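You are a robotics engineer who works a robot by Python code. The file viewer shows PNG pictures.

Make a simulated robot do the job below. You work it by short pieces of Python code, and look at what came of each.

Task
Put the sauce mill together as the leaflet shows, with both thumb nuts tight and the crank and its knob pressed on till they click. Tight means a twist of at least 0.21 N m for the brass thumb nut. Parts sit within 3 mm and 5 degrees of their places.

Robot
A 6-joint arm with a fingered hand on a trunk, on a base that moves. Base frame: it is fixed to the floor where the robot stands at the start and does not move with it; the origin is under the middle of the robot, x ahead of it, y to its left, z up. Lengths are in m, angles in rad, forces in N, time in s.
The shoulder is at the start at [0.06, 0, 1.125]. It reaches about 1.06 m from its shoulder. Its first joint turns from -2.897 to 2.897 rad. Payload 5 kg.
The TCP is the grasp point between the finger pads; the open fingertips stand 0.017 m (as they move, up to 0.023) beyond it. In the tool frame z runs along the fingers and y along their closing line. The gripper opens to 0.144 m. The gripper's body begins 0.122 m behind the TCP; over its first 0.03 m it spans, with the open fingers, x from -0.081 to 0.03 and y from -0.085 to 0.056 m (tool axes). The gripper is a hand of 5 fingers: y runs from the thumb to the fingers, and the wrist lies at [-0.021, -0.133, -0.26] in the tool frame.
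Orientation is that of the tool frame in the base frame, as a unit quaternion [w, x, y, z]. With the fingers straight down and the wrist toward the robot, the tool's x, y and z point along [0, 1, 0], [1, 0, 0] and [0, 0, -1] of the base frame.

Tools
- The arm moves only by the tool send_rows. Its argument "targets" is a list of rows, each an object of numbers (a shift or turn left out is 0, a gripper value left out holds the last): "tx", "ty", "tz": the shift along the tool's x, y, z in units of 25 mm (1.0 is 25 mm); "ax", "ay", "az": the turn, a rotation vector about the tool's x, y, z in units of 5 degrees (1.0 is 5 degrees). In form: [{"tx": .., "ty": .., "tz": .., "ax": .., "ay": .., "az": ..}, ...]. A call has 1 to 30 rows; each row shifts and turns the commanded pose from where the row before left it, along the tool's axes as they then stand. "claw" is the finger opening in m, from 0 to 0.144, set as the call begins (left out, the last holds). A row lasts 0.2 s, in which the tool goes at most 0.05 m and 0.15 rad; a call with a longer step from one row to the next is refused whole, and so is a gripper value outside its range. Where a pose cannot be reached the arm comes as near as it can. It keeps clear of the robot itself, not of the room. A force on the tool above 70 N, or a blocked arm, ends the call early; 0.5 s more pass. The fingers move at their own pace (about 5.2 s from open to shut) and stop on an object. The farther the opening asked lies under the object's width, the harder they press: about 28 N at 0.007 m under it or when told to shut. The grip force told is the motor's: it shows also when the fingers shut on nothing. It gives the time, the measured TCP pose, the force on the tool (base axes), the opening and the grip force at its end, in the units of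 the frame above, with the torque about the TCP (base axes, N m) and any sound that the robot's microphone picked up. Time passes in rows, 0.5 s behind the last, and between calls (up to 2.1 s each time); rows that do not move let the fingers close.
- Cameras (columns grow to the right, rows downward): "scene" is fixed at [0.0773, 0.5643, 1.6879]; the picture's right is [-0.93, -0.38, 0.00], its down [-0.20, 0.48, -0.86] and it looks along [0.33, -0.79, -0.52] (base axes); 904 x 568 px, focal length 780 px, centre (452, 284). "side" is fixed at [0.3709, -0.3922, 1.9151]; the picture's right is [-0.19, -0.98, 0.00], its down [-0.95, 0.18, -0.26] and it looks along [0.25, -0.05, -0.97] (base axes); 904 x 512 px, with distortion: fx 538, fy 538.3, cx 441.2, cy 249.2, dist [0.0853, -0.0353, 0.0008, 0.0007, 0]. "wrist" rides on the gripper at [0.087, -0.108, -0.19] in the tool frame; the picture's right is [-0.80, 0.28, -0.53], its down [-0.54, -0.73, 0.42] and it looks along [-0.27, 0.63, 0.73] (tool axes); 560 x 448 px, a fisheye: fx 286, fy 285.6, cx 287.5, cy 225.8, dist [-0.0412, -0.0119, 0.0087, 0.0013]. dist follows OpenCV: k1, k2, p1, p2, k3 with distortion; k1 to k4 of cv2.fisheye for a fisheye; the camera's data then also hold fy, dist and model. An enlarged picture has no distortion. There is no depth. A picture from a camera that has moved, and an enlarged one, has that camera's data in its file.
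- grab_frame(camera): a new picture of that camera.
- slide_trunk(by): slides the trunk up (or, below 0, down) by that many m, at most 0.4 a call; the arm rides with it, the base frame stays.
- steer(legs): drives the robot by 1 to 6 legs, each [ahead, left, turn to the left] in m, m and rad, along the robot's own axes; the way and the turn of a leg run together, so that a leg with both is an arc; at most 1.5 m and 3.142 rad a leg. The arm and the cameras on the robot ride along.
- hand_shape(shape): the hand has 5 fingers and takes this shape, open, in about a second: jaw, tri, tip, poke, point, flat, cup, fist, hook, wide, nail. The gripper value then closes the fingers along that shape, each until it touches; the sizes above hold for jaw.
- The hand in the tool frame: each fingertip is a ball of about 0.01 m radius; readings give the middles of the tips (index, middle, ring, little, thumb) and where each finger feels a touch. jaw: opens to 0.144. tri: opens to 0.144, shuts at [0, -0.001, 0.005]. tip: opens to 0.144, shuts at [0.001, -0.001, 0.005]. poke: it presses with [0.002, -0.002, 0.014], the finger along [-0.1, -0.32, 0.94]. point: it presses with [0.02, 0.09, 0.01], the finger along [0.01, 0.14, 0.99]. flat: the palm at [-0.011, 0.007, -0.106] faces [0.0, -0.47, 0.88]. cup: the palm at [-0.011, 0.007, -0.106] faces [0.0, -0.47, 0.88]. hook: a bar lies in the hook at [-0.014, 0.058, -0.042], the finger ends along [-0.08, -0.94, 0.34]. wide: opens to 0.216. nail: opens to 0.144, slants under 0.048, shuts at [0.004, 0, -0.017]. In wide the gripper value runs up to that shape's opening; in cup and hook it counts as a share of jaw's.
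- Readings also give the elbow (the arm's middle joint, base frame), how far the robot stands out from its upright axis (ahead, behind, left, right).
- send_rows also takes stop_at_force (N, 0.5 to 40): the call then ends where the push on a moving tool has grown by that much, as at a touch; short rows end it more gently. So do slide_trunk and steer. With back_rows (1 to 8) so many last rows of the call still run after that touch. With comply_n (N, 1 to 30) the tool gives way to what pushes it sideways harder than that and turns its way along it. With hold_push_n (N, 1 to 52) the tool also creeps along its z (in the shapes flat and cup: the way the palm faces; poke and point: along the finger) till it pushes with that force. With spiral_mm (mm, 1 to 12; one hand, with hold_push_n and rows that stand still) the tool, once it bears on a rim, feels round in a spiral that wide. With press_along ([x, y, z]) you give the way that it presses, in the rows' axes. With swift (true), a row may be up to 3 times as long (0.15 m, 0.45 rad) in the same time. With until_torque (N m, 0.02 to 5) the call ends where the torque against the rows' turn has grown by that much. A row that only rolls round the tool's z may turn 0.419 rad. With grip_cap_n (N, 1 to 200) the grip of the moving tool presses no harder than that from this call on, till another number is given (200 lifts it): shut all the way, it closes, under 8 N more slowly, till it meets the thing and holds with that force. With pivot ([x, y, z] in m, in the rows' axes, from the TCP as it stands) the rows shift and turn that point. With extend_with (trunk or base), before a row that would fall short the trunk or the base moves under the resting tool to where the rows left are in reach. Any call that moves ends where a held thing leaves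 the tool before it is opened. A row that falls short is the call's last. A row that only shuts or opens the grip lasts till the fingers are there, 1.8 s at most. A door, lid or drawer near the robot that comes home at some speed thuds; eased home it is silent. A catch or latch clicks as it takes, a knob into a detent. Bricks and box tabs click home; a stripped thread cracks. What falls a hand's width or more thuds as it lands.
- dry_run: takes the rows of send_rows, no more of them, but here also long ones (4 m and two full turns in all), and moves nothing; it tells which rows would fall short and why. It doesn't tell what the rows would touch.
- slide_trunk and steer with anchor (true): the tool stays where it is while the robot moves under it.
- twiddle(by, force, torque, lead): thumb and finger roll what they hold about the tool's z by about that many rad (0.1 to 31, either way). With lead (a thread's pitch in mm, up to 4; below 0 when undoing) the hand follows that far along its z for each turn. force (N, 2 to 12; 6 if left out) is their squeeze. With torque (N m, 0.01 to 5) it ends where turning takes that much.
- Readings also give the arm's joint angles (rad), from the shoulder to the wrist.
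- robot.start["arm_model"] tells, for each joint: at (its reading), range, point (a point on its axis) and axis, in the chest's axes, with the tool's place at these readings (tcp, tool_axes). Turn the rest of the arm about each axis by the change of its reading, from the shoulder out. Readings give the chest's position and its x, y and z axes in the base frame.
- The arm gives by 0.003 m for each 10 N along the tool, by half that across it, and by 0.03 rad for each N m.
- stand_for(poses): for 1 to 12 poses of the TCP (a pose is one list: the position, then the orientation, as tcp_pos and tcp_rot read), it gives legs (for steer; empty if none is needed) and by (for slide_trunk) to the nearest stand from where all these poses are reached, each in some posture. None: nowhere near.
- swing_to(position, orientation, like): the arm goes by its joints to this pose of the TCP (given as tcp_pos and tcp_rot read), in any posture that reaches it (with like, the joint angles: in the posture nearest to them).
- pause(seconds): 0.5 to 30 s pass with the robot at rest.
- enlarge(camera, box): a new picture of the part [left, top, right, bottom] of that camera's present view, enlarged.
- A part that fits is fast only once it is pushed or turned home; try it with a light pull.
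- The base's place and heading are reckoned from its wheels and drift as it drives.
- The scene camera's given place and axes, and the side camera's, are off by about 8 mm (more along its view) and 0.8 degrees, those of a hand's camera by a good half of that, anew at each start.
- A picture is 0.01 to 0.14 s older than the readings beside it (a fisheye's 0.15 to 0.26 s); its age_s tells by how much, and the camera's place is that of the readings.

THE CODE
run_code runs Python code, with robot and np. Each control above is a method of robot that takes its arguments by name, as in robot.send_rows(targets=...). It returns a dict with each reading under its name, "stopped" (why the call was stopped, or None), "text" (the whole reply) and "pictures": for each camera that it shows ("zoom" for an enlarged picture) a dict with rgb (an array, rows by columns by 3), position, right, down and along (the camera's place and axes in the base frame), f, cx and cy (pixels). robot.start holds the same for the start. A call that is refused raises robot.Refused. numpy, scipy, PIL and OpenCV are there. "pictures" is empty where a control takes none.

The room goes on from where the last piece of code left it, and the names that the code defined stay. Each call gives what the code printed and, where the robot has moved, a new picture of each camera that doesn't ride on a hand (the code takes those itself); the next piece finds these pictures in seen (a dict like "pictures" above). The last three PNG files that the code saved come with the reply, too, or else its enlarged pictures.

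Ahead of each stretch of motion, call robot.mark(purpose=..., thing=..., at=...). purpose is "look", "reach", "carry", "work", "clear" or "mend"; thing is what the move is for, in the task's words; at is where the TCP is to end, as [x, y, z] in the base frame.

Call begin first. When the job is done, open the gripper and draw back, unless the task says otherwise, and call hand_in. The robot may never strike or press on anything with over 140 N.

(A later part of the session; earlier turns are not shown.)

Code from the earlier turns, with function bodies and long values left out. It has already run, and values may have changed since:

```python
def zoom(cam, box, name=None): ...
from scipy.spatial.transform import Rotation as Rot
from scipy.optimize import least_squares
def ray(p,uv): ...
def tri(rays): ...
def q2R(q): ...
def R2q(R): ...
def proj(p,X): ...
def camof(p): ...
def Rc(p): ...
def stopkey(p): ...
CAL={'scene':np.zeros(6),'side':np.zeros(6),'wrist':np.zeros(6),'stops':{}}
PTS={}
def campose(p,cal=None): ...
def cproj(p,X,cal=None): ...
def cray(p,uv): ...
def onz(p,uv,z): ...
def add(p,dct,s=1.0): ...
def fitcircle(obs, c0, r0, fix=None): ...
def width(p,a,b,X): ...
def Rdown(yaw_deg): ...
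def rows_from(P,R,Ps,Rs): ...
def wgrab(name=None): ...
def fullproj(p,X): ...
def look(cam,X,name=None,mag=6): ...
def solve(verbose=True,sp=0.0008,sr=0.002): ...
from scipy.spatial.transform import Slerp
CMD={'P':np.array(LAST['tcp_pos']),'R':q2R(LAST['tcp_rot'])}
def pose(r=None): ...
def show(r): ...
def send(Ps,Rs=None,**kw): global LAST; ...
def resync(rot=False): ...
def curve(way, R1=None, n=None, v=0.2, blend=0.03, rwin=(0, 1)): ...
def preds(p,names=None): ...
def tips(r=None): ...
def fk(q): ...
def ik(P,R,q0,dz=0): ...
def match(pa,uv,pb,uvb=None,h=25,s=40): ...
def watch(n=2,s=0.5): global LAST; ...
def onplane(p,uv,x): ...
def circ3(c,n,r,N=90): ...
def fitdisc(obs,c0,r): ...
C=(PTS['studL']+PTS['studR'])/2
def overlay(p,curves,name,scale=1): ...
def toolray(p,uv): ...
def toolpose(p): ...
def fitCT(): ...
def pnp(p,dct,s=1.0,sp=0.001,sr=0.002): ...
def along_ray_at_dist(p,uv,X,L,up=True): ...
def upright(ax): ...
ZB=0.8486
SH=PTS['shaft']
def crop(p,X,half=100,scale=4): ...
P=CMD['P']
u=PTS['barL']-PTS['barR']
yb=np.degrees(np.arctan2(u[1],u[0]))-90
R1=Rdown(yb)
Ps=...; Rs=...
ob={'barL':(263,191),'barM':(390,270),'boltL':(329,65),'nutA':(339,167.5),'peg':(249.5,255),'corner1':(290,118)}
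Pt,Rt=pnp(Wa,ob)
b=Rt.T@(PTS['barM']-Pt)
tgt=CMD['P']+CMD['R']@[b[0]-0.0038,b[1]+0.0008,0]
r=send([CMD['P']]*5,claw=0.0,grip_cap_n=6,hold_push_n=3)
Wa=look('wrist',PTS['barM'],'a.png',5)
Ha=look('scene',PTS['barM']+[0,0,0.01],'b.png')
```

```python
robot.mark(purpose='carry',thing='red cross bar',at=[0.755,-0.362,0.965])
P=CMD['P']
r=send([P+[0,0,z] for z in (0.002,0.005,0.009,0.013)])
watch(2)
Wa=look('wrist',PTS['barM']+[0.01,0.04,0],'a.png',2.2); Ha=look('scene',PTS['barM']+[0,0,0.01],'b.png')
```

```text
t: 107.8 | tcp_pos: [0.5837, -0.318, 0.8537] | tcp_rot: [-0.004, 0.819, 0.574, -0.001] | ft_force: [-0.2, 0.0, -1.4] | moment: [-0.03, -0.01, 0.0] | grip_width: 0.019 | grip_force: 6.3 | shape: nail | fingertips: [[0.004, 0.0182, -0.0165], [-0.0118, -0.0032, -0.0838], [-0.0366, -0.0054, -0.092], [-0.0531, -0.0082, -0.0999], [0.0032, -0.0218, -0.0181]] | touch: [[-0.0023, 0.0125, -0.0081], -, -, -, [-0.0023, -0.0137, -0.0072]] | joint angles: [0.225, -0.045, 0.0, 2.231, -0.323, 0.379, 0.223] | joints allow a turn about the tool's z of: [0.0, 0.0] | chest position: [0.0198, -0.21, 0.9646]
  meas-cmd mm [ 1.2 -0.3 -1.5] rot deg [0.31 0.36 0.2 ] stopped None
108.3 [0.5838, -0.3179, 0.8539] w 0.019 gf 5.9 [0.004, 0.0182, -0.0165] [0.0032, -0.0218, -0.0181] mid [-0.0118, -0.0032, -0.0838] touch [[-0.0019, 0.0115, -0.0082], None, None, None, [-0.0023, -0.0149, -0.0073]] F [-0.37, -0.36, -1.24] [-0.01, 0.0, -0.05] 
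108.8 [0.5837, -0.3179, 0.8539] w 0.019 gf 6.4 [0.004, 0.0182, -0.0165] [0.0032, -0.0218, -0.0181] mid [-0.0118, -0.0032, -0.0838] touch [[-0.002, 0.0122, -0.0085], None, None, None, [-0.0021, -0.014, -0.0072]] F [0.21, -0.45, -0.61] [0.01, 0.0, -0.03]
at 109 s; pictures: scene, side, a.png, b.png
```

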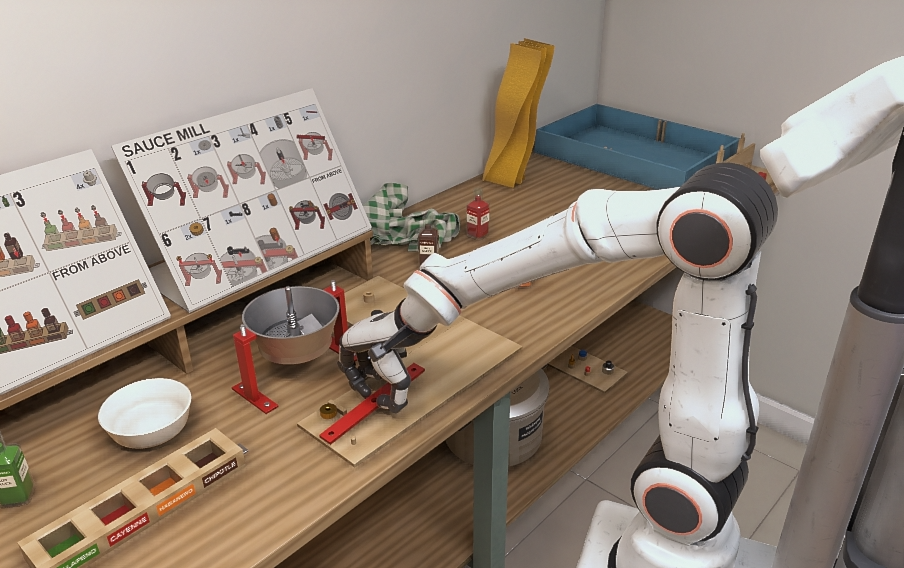

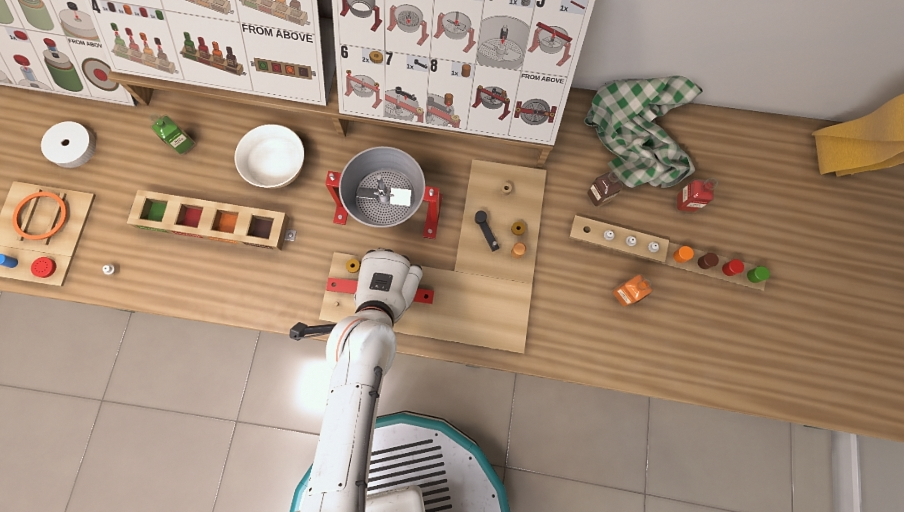

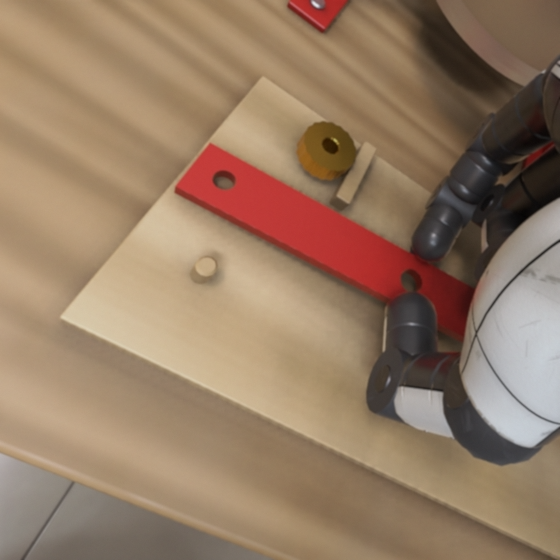

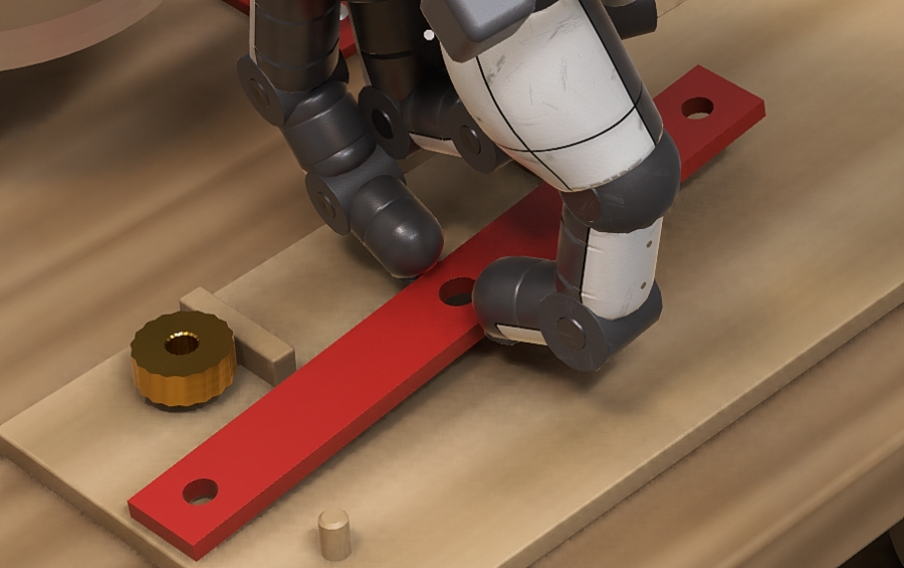

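```python
Pt,Rt=pnp(Wa,{'nutA':(330.5,145),'peg':(206,266),'corner1':(263,75)})
L,e=tri([cray(Wa,(223.5,179.5)),cray(Ha,(200.5,491))]); M,e2=tri([cray(Wa,(411.5,281)),cray(Ha,(459.5,292))])
print(L,M,e,e2,np.linalg.norm(L-M),Rt.T@(M-Pt),Rt.T@(L-Pt),np.degrees(np.arcsin((M[2]-L[2])/0.094)),Pt-CMD['P'])
```

```text
pnp [ 0.0003 -0.0003 -0.0006 -0.0001  0.0005  0.0003] err [-0.  -0.3  0.4 -0.5 -0.6  1. ]
[ 0.6136 -0.2248  0.856 ] [ 0.5827 -0.3136  0.8638] [np.float64(1.7776563879271855e-05), np.float64(1.7776563879169436e-05)] [np.float64(9.789736426421146e-05), np.float64(9.789736426405089e-05)] 0.0943795940888561 [ 0.0039 -0.0022 -0.0099] [ 0.0979 -0.0032 -0.0017] 4.8056914163409346 [ 0.0009 -0.0002 -0.0013]
at 109 s; pictures: none, as the robot has not moved
```

```python
P=CMD['P'].copy(); Pd=P-[0,0,0.0122]
robot.mark(purpose='mend',thing='red cross bar',at=list(map(float,Pd+CMD['R']@[0.009,0,0])))
r=send([P-[0,0,z] for z in (0.003,0.007,0.0105,0.0122)])
Rr=CMD['R']
r=send([Pd,Pd,Pd+[0,0,0.0005],Pd+[0,0,0.001],Pd+[0,0,0.0015]+Rr@[0.001,0,0],Pd+[0,0,0.002]+Rr@[0.0045,0,0],Pd+[0,0,0.0015]+Rr@[0.008,0,0],Pd+[0,0,0.0005]+Rr@[0.009,0,0]],claw=0.031)
Wa=look('wrist',PTS['barM']+[0.01,0.04,0],'a.png',2.2); Ha=look('scene',PTS['barM']+[0,0,0.01],'b.png')
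```

```text
t: 109.9 | tcp_pos: [0.5825, -0.3171, 0.8434] | tcp_rot: [-0.002, 0.819, 0.574, 0.0] | ft_force: [-0.5, 1.1, 5.5] | moment: [0.02, 0.04, -0.01] | grip_width: 0.0194 | grip_force: 6.3 | shape: nail | fingertips: [[0.004, 0.0182, -0.0165], [-0.0118, -0.0032, -0.0838], [-0.0366, -0.0054, -0.092], [-0.0531, -0.0082, -0.0999], [0.0028, -0.0227, -0.0182]] | touch: [[-0.0011, 0.0126, -0.0086], -, -, -, [-0.002, -0.0132, -0.0066]] | joint angles: [0.223, -0.03, 0.0, 2.244, -0.34, 0.342, 0.262] | joints allow a turn about the tool's z of: [0.0, 0.0] | chest position: [0.0195, -0.2099, 0.9647]
  meas-cmd mm [0.  0.6 0.4] rot deg [0.19 0.13 0.2 ] stopped None
t: 113.2 | tcp_pos: [0.5866, -0.3087, 0.8418] | tcp_rot: [-0.004, 0.819, 0.574, 0.0] | ft_force: [0.6, 0.8, 0.9] | moment: [-0.01, 0.0, 0.03] | grip_width: 0.0315 | grip_force: 0.0 | shape: nail | fingertips: [[0.0026, 0.026, -0.0152], [-0.0121, -0.0065, -0.0682], [-0.035, -0.0104, -0.079], [-0.0501, -0.0123, -0.0879], [0.0028, -0.0269, -0.018]] | touch: [[0.0079, 0.0193, -0.0052], -, -, -, -] | joint angles: [0.202, -0.024, 0.0, 2.241, -0.384, 0.349, 0.318] | joints allow a turn about the tool's z of: [0.0, 0.0] | chest position: [0.0197, -0.21, 0.9647]
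  meas-cmd mm [ 1.   0.6 -1.7] rot deg [0.38 0.26 0.2 ] stopped None
at 113 s; pictures: scene, side, a.png, b.png
```

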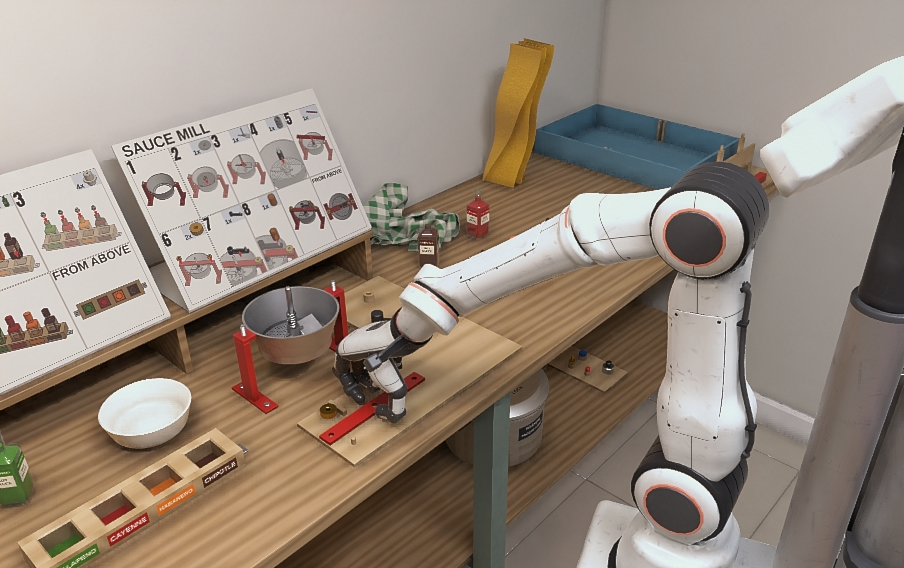

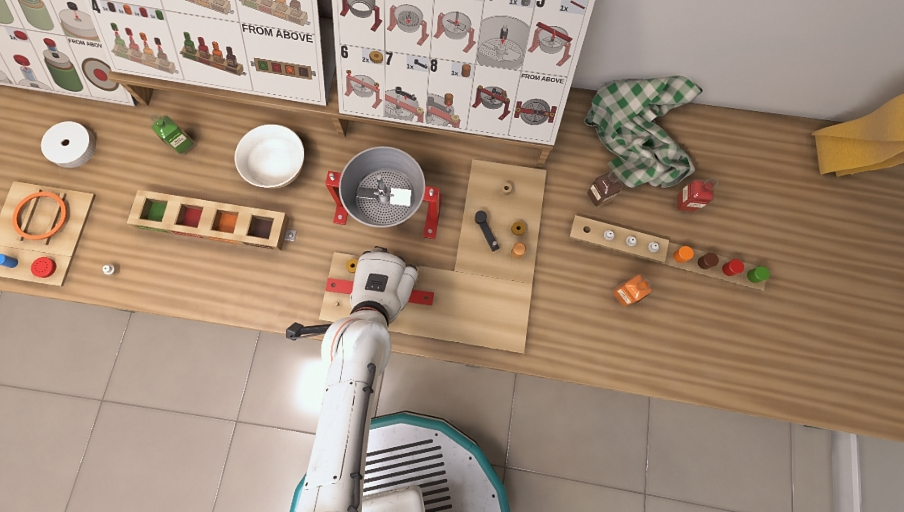

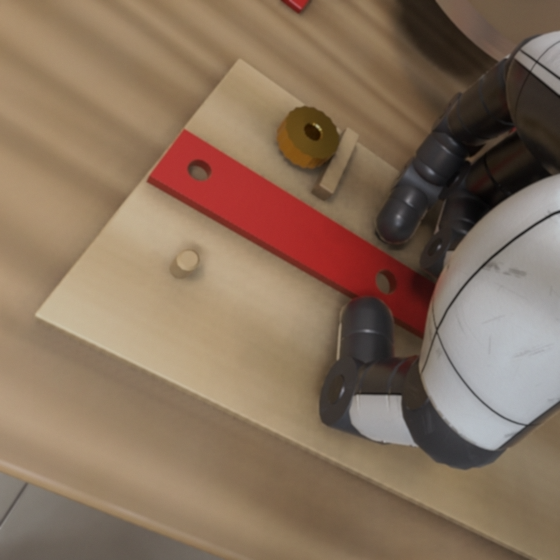

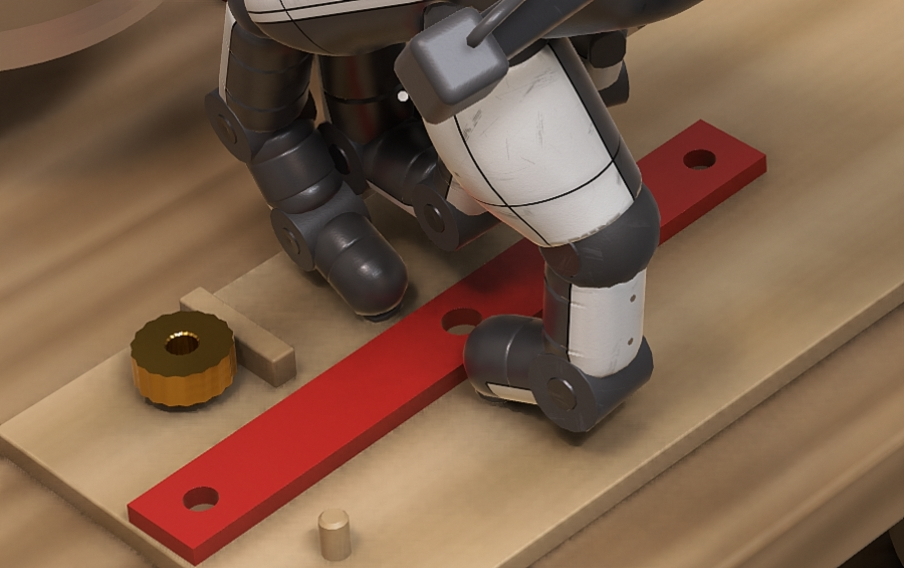

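```python
Pt,Rt=pnp(Wa,{'nutA':(312.5,131),'peg':(188,260),'corner1':(239,58)})
M=onz(Wa,(386.5,282),0.8546); b=Rt.T@(M-Pt); print(M,onz(Ha,(462.5,322),0.8546),b,Pt-CMD['P'])
tgt=CMD['P']+CMD['R']@[b[0]+0.0051,0,0] if abs(b[0]+0.0051)>0.0005 else CMD['P']
r=send([tgt]*6,claw=0.0,grip_cap_n=6,hold_push_n=3)
watch(1)
CMD['P'][2]=0.8420
robot.mark(purpose='carry',thing='red cross bar',at=[0.757,-0.353,0.965])
P=CMD['P']
r=send([P+[0,0,z] for z in (0.002,0.005,0.009,0.014,0.019,0.023)])
watch(2)
Wa=look('wrist',PTS['barM']+[0.01,0.04,0],'a.png',2.2); Ha=look('scene',PTS['barM']+[0,0,0.015],'b.png')
```

```text
pnp [-0.0013 -0.0012 -0.0008 -0.0007  0.0014 -0.0011] err [ 0.3  0.4 -0.1 -0.2  0.1  0.7]
[ 0.5823 -0.3129  0.8546] [ 0.5818 -0.3123  0.8546] [-0.0041 -0.0025 -0.012 ] [ 0.0004 -0.0006 -0.0009]
t: 114.9 | tcp_pos: [0.587, -0.3087, 0.8431] | tcp_rot: [-0.003, 0.819, 0.574, -0.001] | ft_force: [-0.1, 0.4, 1.7] | mean force: [-0.11, -0.23, 2.34] | moment: [0.02, 0.01, 0.02] | grip_width: 0.0193 | grip_force: 5.3 | shape: nail | fingertips: [[0.0044, 0.018, -0.0165], [-0.0118, -0.0052, -0.079], [-0.0363, -0.0094, -0.0894], [-0.0524, -0.0093, -0.0973], [0.0028, -0.0229, -0.0184]] | touch: [[0.0012, 0.0103, -0.0106], -, -, -, [0.0016, -0.0148, -0.0096]] | joint angles: [0.199, -0.023, 0.0, 2.241, -0.386, 0.349, 0.321] | joints allow a turn about the tool's z of: [0.0, 0.0] | chest position: [0.0197, -0.2099, 0.9646]
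  meas-cmd mm [ 1.1 -0.4 -0.4] rot deg [0.22 0.29 0.2 ] stopped None
115.4 [0.587, -0.3087, 0.8431] w 0.0193 gf 5.1 [0.0044, 0.018, -0.0165] [0.0028, -0.0229, -0.0184] mid [-0.0121, -0.0037, -0.0793] touch [[0.0009, 0.011, -0.01], None, None, None, [0.0018, -0.0148, -0.0107]] F [0.62, 0.35, 2.89] [0.03, 0.02, 0.01] 
t: 116.8 | tcp_pos: [0.5861, -0.3071, 0.8653] | tcp_rot: [-0.003, 0.819, 0.573, -0.001] | ft_force: [-0.1, 0.2, -0.1] | moment: [0.0, 0.0, -0.01] | grip_width: 0.0175 | grip_force: 6.0 | shape: nail | fingertips: [[0.0042, 0.0181, -0.0146], [-0.0119, -0.003, -0.0832], [-0.0363, -0.0065, -0.0926], [-0.052, -0.0066, -0.0994], [0.0028, -0.0228, -0.0168]] | touch: [[-0.0007, 0.0107, -0.0066], -, -, -, [-0.0025, -0.0157, -0.0076]] | joint angles: [0.197, -0.059, 0.0, 2.217, -0.363, 0.417, 0.264] | joints allow a turn about the tool's z of: [0.0, 0.0] | chest position: [0.0197, -0.21, 0.9646]
  meas-cmd mm [0.2 1.2 0.3] rot deg [0.22 0.29 0.11] stopped None
117.3 [0.5867, -0.3066, 0.8655] w 0.0175 gf 6.3 [0.0042, 0.0181, -0.0146] [0.0028, -0.0228, -0.0168] mid [-0.0119, -0.003, -0.0832] touch [[-0.0002, 0.0104, -0.0066], None, None, None, [-0.0015, -0.0143, -0.0065]] F [-0.3, -0.04, -0.99] [0.04, 0.01, -0.01] 
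117.8 [0.5867, -0.3066, 0.8654] w 0.0175 gf 5.5 [0.0042, 0.0181, -0.0146] [0.0028, -0.0228, -0.0168] mid [-0.0119, -0.003, -0.0832] touch [[-0.001, 0.011, -0.0074], None, None, None, [-0.0022, -0.0147, -0.0063]] F [-0.07, -0.21, -0.78] [-0.02, 0.01, 0.03]
at 118 s; pictures: scene, side, a.png, b.png
```

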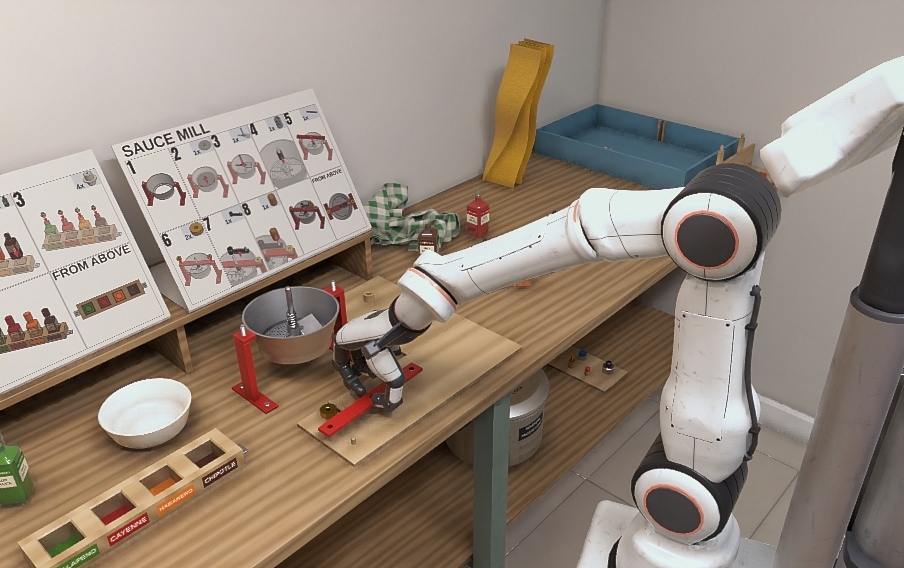

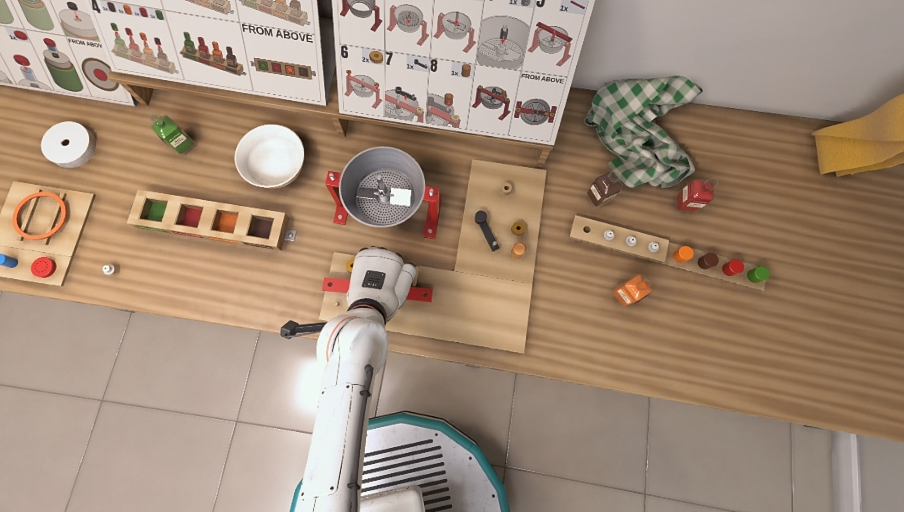

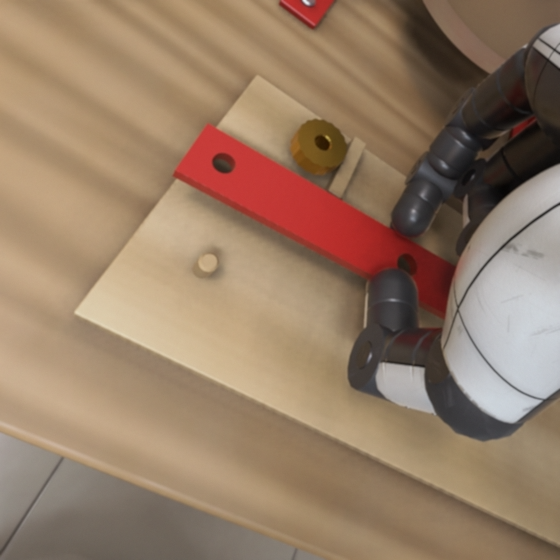

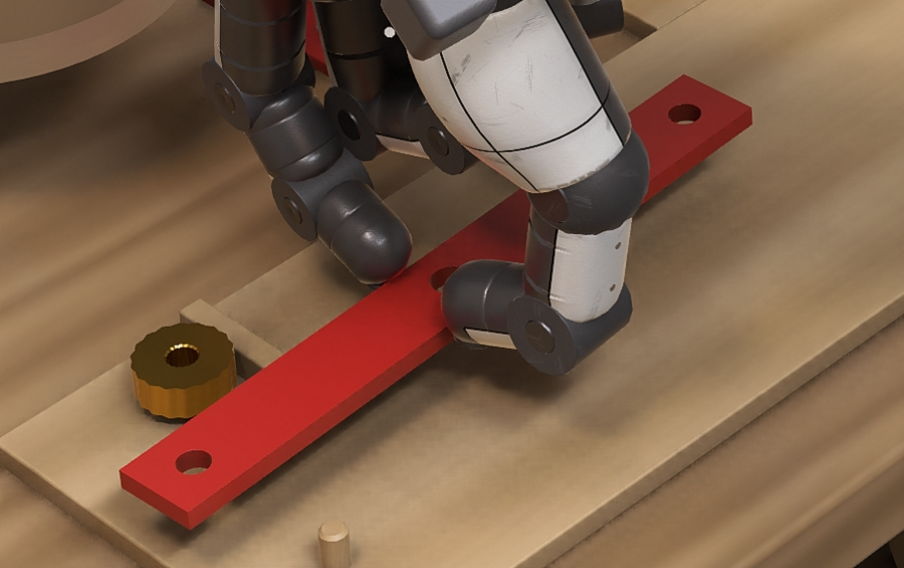

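```python
Pt,Rt=pnp(Wa,{'nutA':(322.5,142),'peg':(208,262),'corner1':(258,74)})
def fitbar(obs,M0):
    def res(x):
        u=np.array([np.cos(x[3])*np.cos(x[4]),np.sin(x[3])*np.cos(x[4]),np.sin(x[4])])
        return np.concatenate([(cproj(p,x[:3]+s*0.094*u)-uv)/p['f']*np.linalg.norm(p['position']-x[:3])*1000 for p,s,uv in obs])
    so=least_squares(res,np.r_[M0,1.22,0],x_scale=0.01); x=so.x
    print('bar',x[:3],'yaw,pitch',np.degrees(x[3:]),'res mm',np.round(so.fun,1))
    return x[:3],np.array([np.cos(x[3])*np.cos(x[4]),np.sin(x[3])*np.cos(x[4]),np.sin(x[4])])
M,u=fitbar([(Wa,1,(224,162)),(Ha,1,(193.5,462)),(Wa,0,(407,264.5)),(Ha,-1,(684.5,113.5))],Pt)
print(Rt.T@(M-Pt),Pt-CMD['P'])
UM=PTS['studL']-PTS['studR']; UM[2]=0; UM/=np.linalg.norm(UM)
def align(a,b):
    v=np.cross(a,b); return Rot.from_rotvec(v/np.linalg.norm(v)*np.arcsin(np.linalg.norm(v))).as_matrix()
dR=align(u,UM); print(np.degrees(Rot.from_matrix(dR).as_rotvec()))
```

```text
pnp [ 0.0009 -0.0005 -0.     -0.0003 -0.0002  0.0007] err [ 0.2 -0.4  0.8 -0.4 -1.1  0.6]
bar [ 0.583  -0.3104  0.8748] yaw,pitch [72.2325 -0.5385] res mm [-0.   0.1 -0.1 -0.   0.1  0.  -0.   0. ]
[-0.0043 -0.0026 -0.0103] [ 0.001   0.0012 -0.0006]
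[ 0.5047 -0.1884 -2.6963]
at 118 s; pictures: none, as the robot has not moved
```

```python
CMD['P']=Pt.copy(); R1=dR@CMD['R']
tgt=SH+[0,0,0.014]+dR@(CMD['P']-M); P=CMD['P']
Ps,Rs=curve([np.r_[P[:2]+[-0.004,0],1.05],np.r_[tgt[:2],1.05],tgt],R1,blend=[0.07,0.025],n=27,rwin=(0.2,0.8))
r=send(Ps,Rs)
Wa=look('wrist',SH+[0,0.03,-0.02],'a.png',1.8); Wb=look('wrist',SH+UM*0.05,'b.png',2.8); Ha=look('scene',SH-[0,0,0.01],'c.png')
print(preds(Wa),preds(Wb))
```

```text
t: 124.2 | tcp_pos: [0.7579, -0.3573, 1.0211] | tcp_rot: [-0.005, 0.834, 0.552, 0.003] | ft_force: [-0.8, 0.2, -0.4] | moment: [0.02, -0.02, 0.05] | grip_width: 0.0167 | grip_force: 5.3 | shape: nail | fingertips: [[0.0041, 0.0175, -0.0157], [-0.0114, -0.0031, -0.0839], [-0.0353, -0.0059, -0.0935], [-0.0519, -0.0083, -0.0994], [0.0024, -0.0233, -0.0161]] | touch: [[-0.002, 0.0095, -0.0068], -, -, -, [-0.0016, -0.016, -0.0057]] | joint angles: [0.215, 0.314, 0.0, 1.368, -0.398, 0.969, -0.003] | joints allow a turn about the tool's z of: [1.396, -1.396] | chest position: [0.0203, -0.2101, 0.9646]
  meas-cmd mm [-1.2 -2.4 -0.3] rot deg [ 0.17  0.23 -0.15] stopped None
{'barL': (134, 421), 'barM': (255, 446), 'barR': (352, 465), 'boltL': (222, 230), 'boltR': (377, 294), 'corner1': (174, 315), 'corner3': (510, 232), 'crank_hub': (456, 286), 'crank_pin': (473, 341), 'disc': (462, 481), 'hole': (554, 327), 'knob_top': (508, 359), 'nutA': (210, 366), 'nutB': (494, 314), 'peg': (111, 505), 'shaft_top': (533, 236), 'spring': (337, 405), 'studL': (270, 151), 'studR': (459, 249), 'hub': (345, 221), 'shaft': (392, 198)} {'boltL': (75, 392), 'boltR': (409, 531), 'studL': (179, 223), 'hub': (340, 373), 'shaft': (442, 323)}
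at 124 s; pictures: scene, side, a.png, b.png, c.png
```

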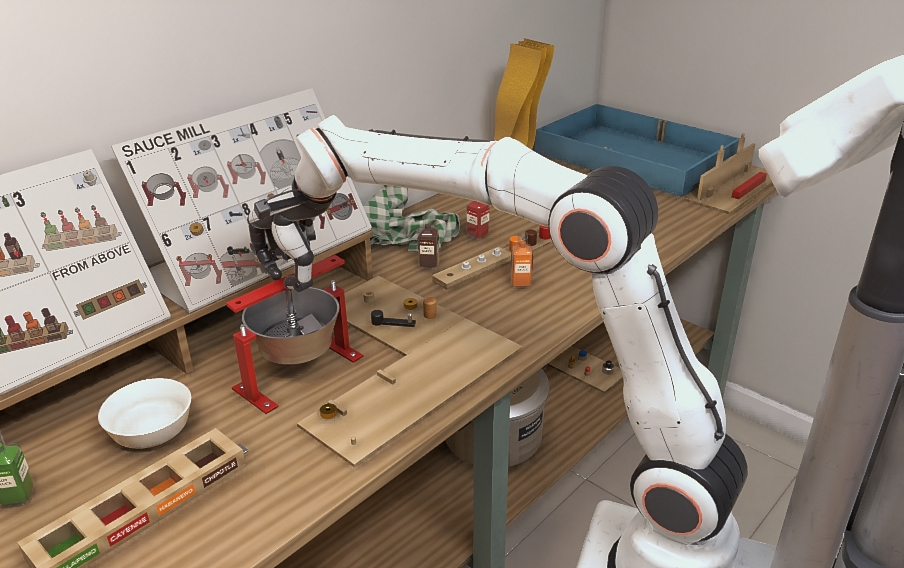

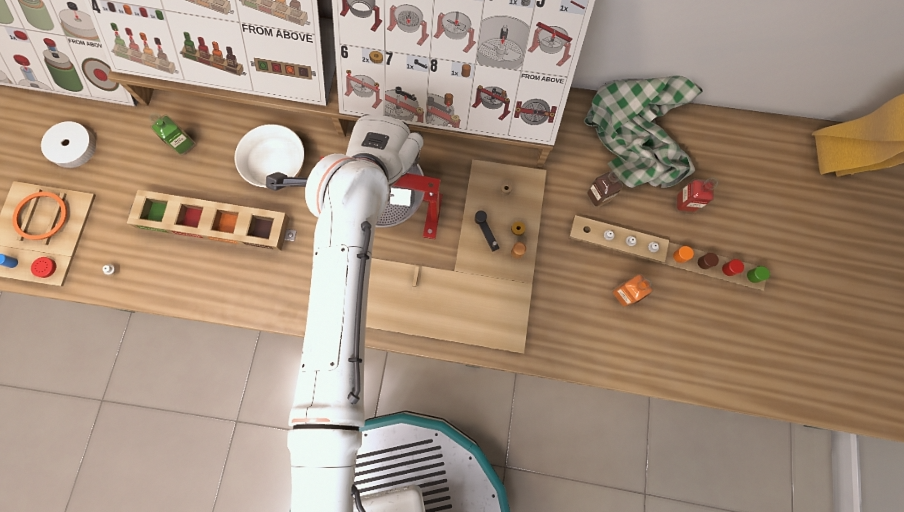

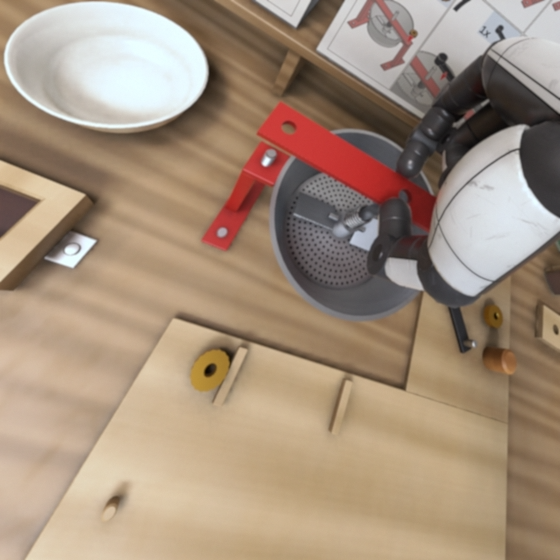

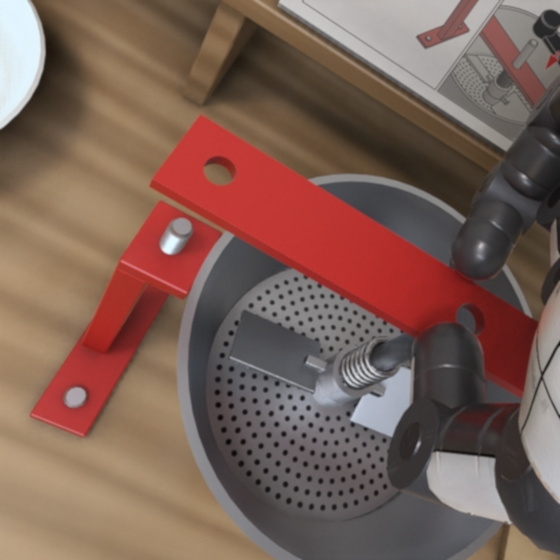

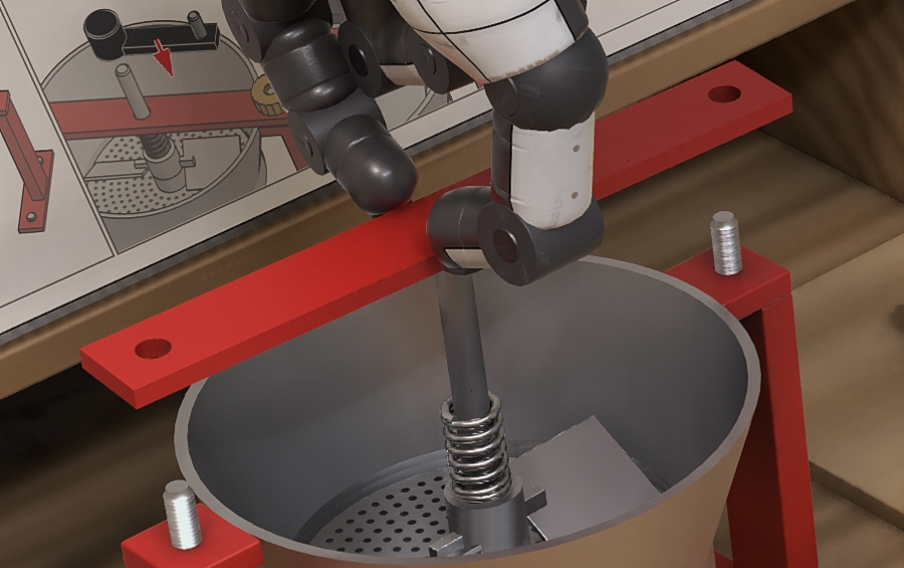

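```python
def pnp2(lst,sp=0.001,sr=0.002):
    k=stopkey(lst[0][0]); ks={stopkey(p) for p,_ in lst}
    def res(x):
        for kk in ks: CAL['stops'][kk]=x
        return np.concatenate([(cproj(p,PTS[n] if isinstance(n,str) else np.array(n))-uv) for p,dct in lst for n,uv in dct.items()]+[x/np.array([sp]*3+[sr]*3)])
    so=least_squares(res,np.zeros(6),x_scale=0.001); res(so.x)
    print('pnp',so.x,'err',np.round(so.fun[:-6],1)); return toolpose(lst[0][0])
Pt,Rt=pnp2([(Wa,{'boltL':(222.5,232),'nutA':(210,370),'crank_pin':(472,344),'nutB':(496,316),'studL':(271,153)}),(Wb,{'boltL':(75.5,397),'studL':(181,227.5)})])
M,u=fitbar([(Wb,1,(219.5,171)),(Ha,1,(153.5,348.5)),(Wb,0,(470,321)),(Ha,-1,(724.5,94))],Pt)
print(Rt.T@(M-Pt),Pt-CMD['P'],'to shaft',SH-M,'to C',C-M,np.degrees(np.arctan2(UM[1],UM[0])))
a,e=tri([cray(Wb,(201,114)),cray(Ha,(80,349))]); b,e2=tri([cray(Wb,(150,182)),cray(Ha,(133,391))]); print(a,b,e,e2,np.linalg.norm(a-b),'roll',np.degrees((a-b)[2]/0.026))
print(cproj(Ha,SH),cproj(Ha,SH-[0,0,0.02]))
Tb=look('side',PTS['studR'],'a.png'); print(cproj(Tb,M-0.094*u))
```

```text
pnp [ 0.0013  0.0006 -0.0004 -0.0002 -0.0021  0.0015] err [-0.3  0.   0.1 -0.7  1.9 -0.6 -1.2  0.  -0.2  0.7  0.2 -0.5 -0.5  0.1]
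bar [ 0.7543 -0.3593  1.031 ] yaw,pitch [67.1644 -0.2201] res mm [ 0.3  0.4 -0.2 -0.3 -0.6 -0.1  0.  -0.2]
[-0.0047 -0.0035 -0.0078] [ 0.0003 -0.0014  0.0018] to shaft [ 0.0008  0.0013 -0.0133] to C [ 0.0019  0.0005 -0.0428] 69.53607681551264
[ 0.8085 -0.2649  1.0309] [ 0.7836 -0.2541  1.0299] [np.float64(0.0005283179526052465), np.float64(0.0005283179526050051)] [np.float64(0.00014342922184741805), np.float64(0.00014342922184719446)] 0.02721619507996689 roll 2.383224752017711
[451.8472 258.2182] [460.3778 319.8507]
[456.7695 226.0744]
at 124 s; pictures: a.png
```

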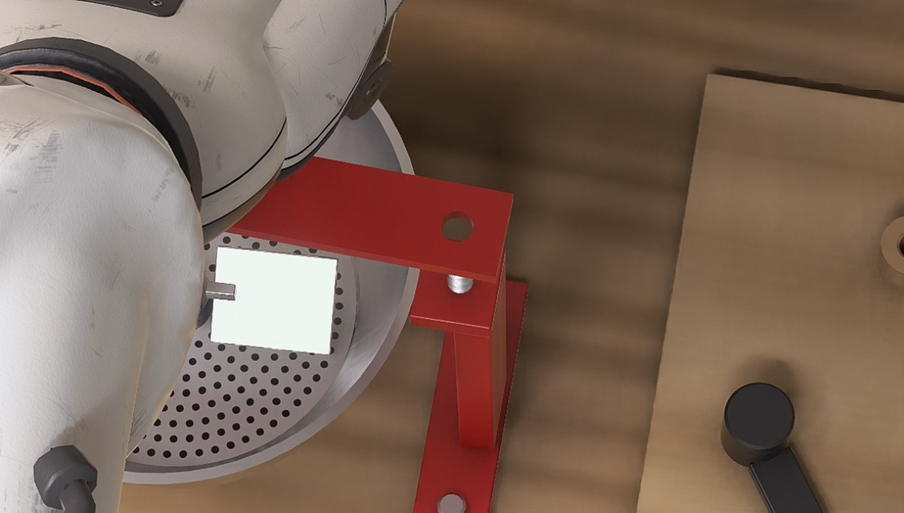

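```python
M,u=fitbar([(Wb,1,(219.5,171)),(Ha,1,(153.5,348.5)),(Wb,0,(470,321)),(Ha,-1,(724.5,94)),(Tb,-1,(458,226.5))],Pt)
uu=np.r_[u[:2],0]; uu/=np.linalg.norm(uu); dR=align(uu,UM); R1=dR@CMD['R']
CMD['P']=Pt.copy(); off=dR@(CMD['P']-M); z0=M[2]
Rh=Slerp([0,1],Rot.from_matrix([CMD['R'],R1]))(0.6).as_matrix()
A=SH*0.8+C*0.2; B=SH*0.25+C*0.75
Ps=[CMD['P']*0.4+0.6*(np.r_[A[:2],z0-0.002]+off)]; Rs=[Rh]
for z in (0.0035,0.007,0.011,0.016,0.021,0.026,0.031,0.035,0.039,0.043,0.047,0.051,0.054,0.056):
    w=np.clip((z-0.012)/0.015,0,1); Ps.append(np.r_[(A*(1-w)+B*w)[:2],z0-z]+off); Rs.append(R1)
robot.mark(purpose='carry',thing='red cross bar',at=list(map(float,Ps[-1])))
r=send(Ps,Rs,stop_at_force=4)
Wb=look('wrist',C+UM*0.05,'b.png',2.8); Ha=look('scene',C,'c.png'); Tb=look('side',PTS['studR'],'a.png')
```

```text
bar [ 0.7543 -0.3595  1.0309] yaw,pitch [67.1533 -0.2137] res mm [ 0.4  0.5 -0.2 -0.3 -0.5 -0.1  0.1 -0.1 -0.2 -0.1]
t: 128.1 | tcp_pos: [0.7618, -0.355, 0.9678] | tcp_rot: [-0.005, 0.822, 0.569, 0.007] | ft_force: [0.0, 0.8, 0.8] | moment: [0.02, 0.01, -0.03] | grip_width: 0.0169 | grip_force: 6.4 | shape: nail | fingertips: [[0.0041, 0.0175, -0.0157], [-0.0114, -0.0031, -0.0839], [-0.0353, -0.0059, -0.0935], [-0.0519, -0.0083, -0.0994], [0.0029, -0.0232, -0.0173]] | touch: [[-0.0023, 0.0102, -0.0071], [-0.0057, -0.0003, -0.0496], -, -, [-0.0014, -0.0161, -0.0064]] | joint angles: [0.225, 0.332, 0.0, 1.475, -0.319, 0.808, -0.003] | joints allow a turn about the tool's z of: [1.571, -1.571] | chest position: [0.0203, -0.2101, 0.9646] | stopped in row 15: the force on the tool changed by as much as was asked; the commanded pose now lies on the row's line, as far along as the tool got
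  meas-cmd mm [1.  0.2 0.6] rot deg [ 0.42 -0.15 -0.15] stopped stopped in row 15: the force on the tool changed by as much as was asked; the commanded pose now lies on the row's line, as far along as the tool got
at 128 s; pictures: scene, side, b.png, c.png, a.png
```

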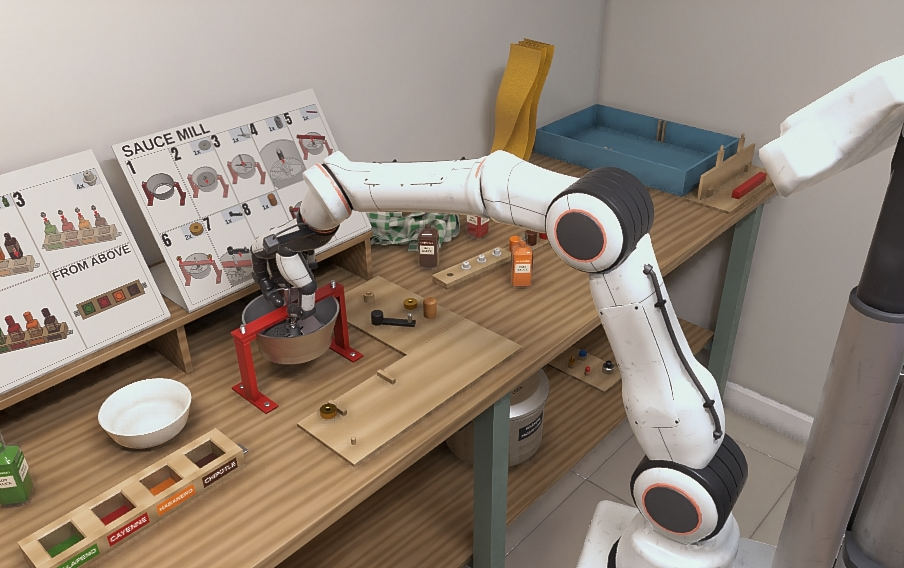

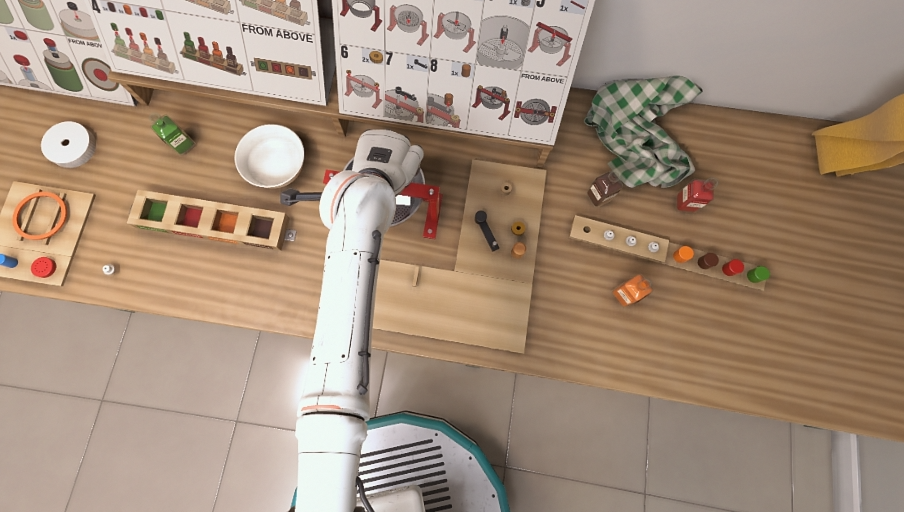

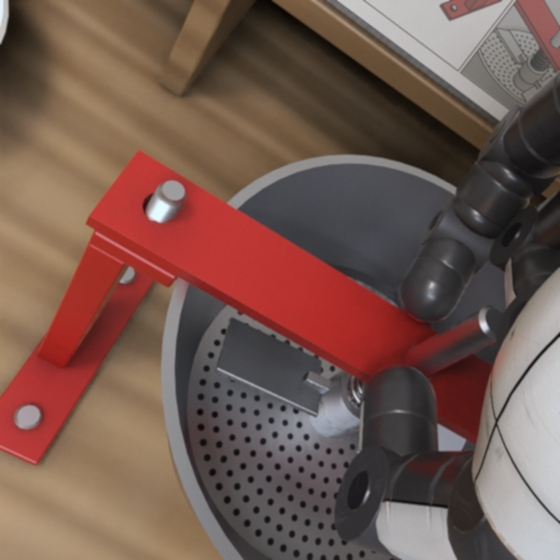

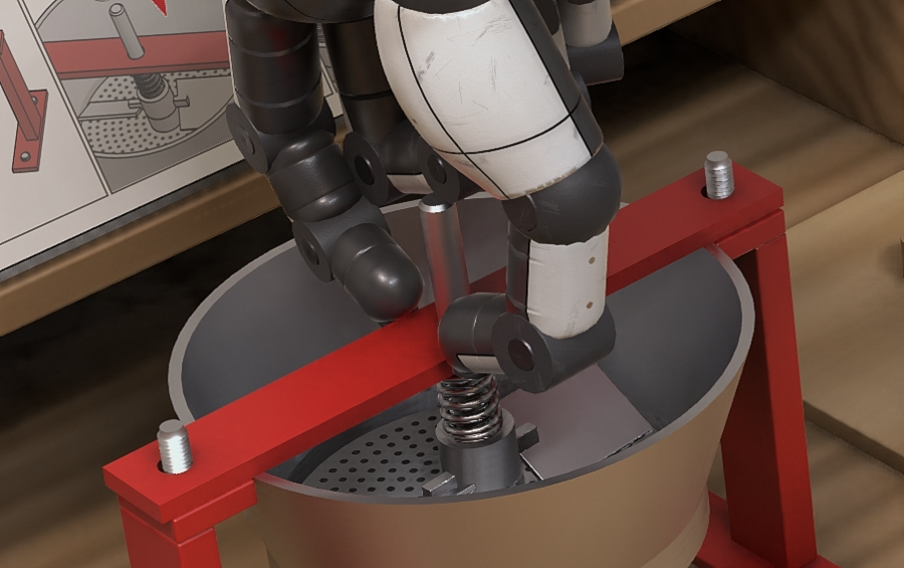

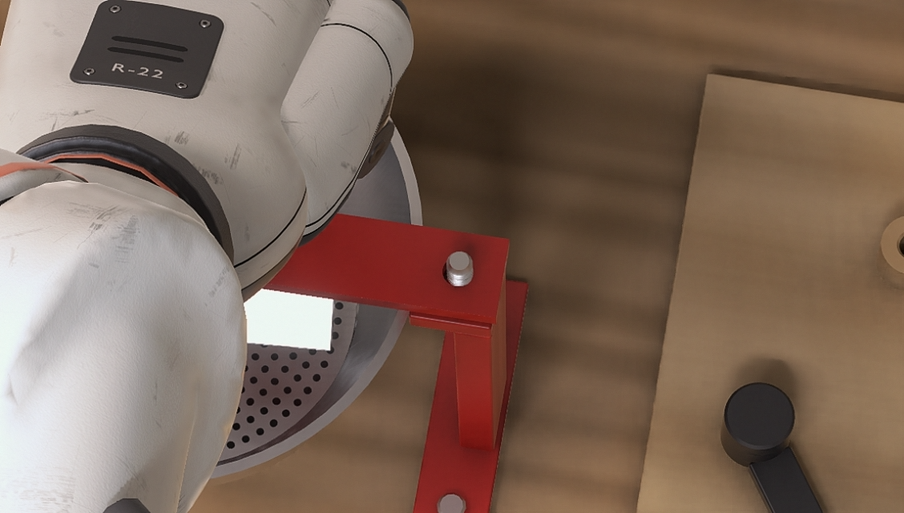

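```python
CMD['P'][2]=0.9688; P=CMD['P'].copy(); Rr=CMD['R']
robot.mark(purpose='clear',thing='red cross bar',at=[float(P[0]),float(P[1]),1.03])
r=send([P,P+Rr@[0.0003,0,-0.0003],P+Rr@[0.002,-0.001,-0.002],P+Rr@[0.006,-0.002,-0.007],P+Rr@[0.010,-0.002,-0.015]],claw=0.038)
NA=PTS['nutA']; R1=Rdown(-22)
tgt=np.r_[NA[:2],ZB+0.0125+0.006]-R1@np.array([0.0038,-0.001,-0.0167]); yv=R1[:,1]
robot.mark(purpose='reach',thing='first thumb nut',at=list(map(float,tgt-[0,0,0.006])))
P=CMD['P']
Ps,Rs=curve([np.r_[P[:2],1.05],np.r_[(tgt-0.045*yv)[:2],1.02],np.r_[(tgt-0.03*yv)[:2],0.905],np.r_[tgt[:2],0.868],tgt],R1,blend=[0.025,0.05,0.03,0.012],n=22,rwin=(0.25,0.7))
print(np.round([np.r_[(p-tgt)@R1[:,:2],p[2]] for p in Ps],3))
Ha=look('scene',C,'c.png')
```

```text
t: 130.6 | tcp_pos: [0.7623, -0.346, 0.9843] | tcp_rot: [-0.005, 0.822, 0.57, 0.007] | ft_force: [3.5, -1.7, 2.5] | moment: [0.07, 0.1, 0.04] | grip_width: 0.0371 | grip_force: 0.0 | shape: nail | fingertips: [[0.0033, 0.0291, -0.016], [-0.0127, -0.0039, -0.0628], [-0.0354, -0.0104, -0.0781], [-0.0508, -0.0108, -0.0875], [0.0033, -0.0299, -0.0166]] | touch: [-, [-0.0108, 0.0011, -0.0331], -, -, -] | joint angles: [0.208, 0.321, 0.0, 1.452, -0.34, 0.85, -0.002] | joints allow a turn about the tool's z of: [1.571, -1.571] | chest position: [0.0203, -0.2106, 0.9649]
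  meas-cmd mm [-0.1 -0.8  0.4] rot deg [ 0.42 -0.15 -0.05] stopped None
[[-0.023  0.138  0.986]
 [-0.023  0.138  0.993]
 [-0.023  0.138  1.004]
 [-0.023  0.138  1.019]
 [-0.023  0.136  1.037]
 [-0.021  0.12   1.047]
 [-0.018  0.097  1.043]
 [-0.015  0.073  1.039]
 [-0.012  0.048  1.035]
 [-0.008  0.021  1.031]
 [-0.005 -0.005  1.026]
 [-0.002 -0.029  1.013]
 [-0.    -0.039  0.988]
 [ 0.    -0.037  0.962]
 [ 0.    -0.034  0.938]
 [-0.    -0.03   0.916]
 [ 0.    -0.022  0.897]
 [ 0.    -0.012  0.882]
 [ 0.    -0.003  0.87 ]
 [ 0.    -0.     0.86 ]
 [ 0.     0.     0.853]
 [ 0.     0.     0.85 ]]
at 131 s; pictures: scene, side, c.png
```

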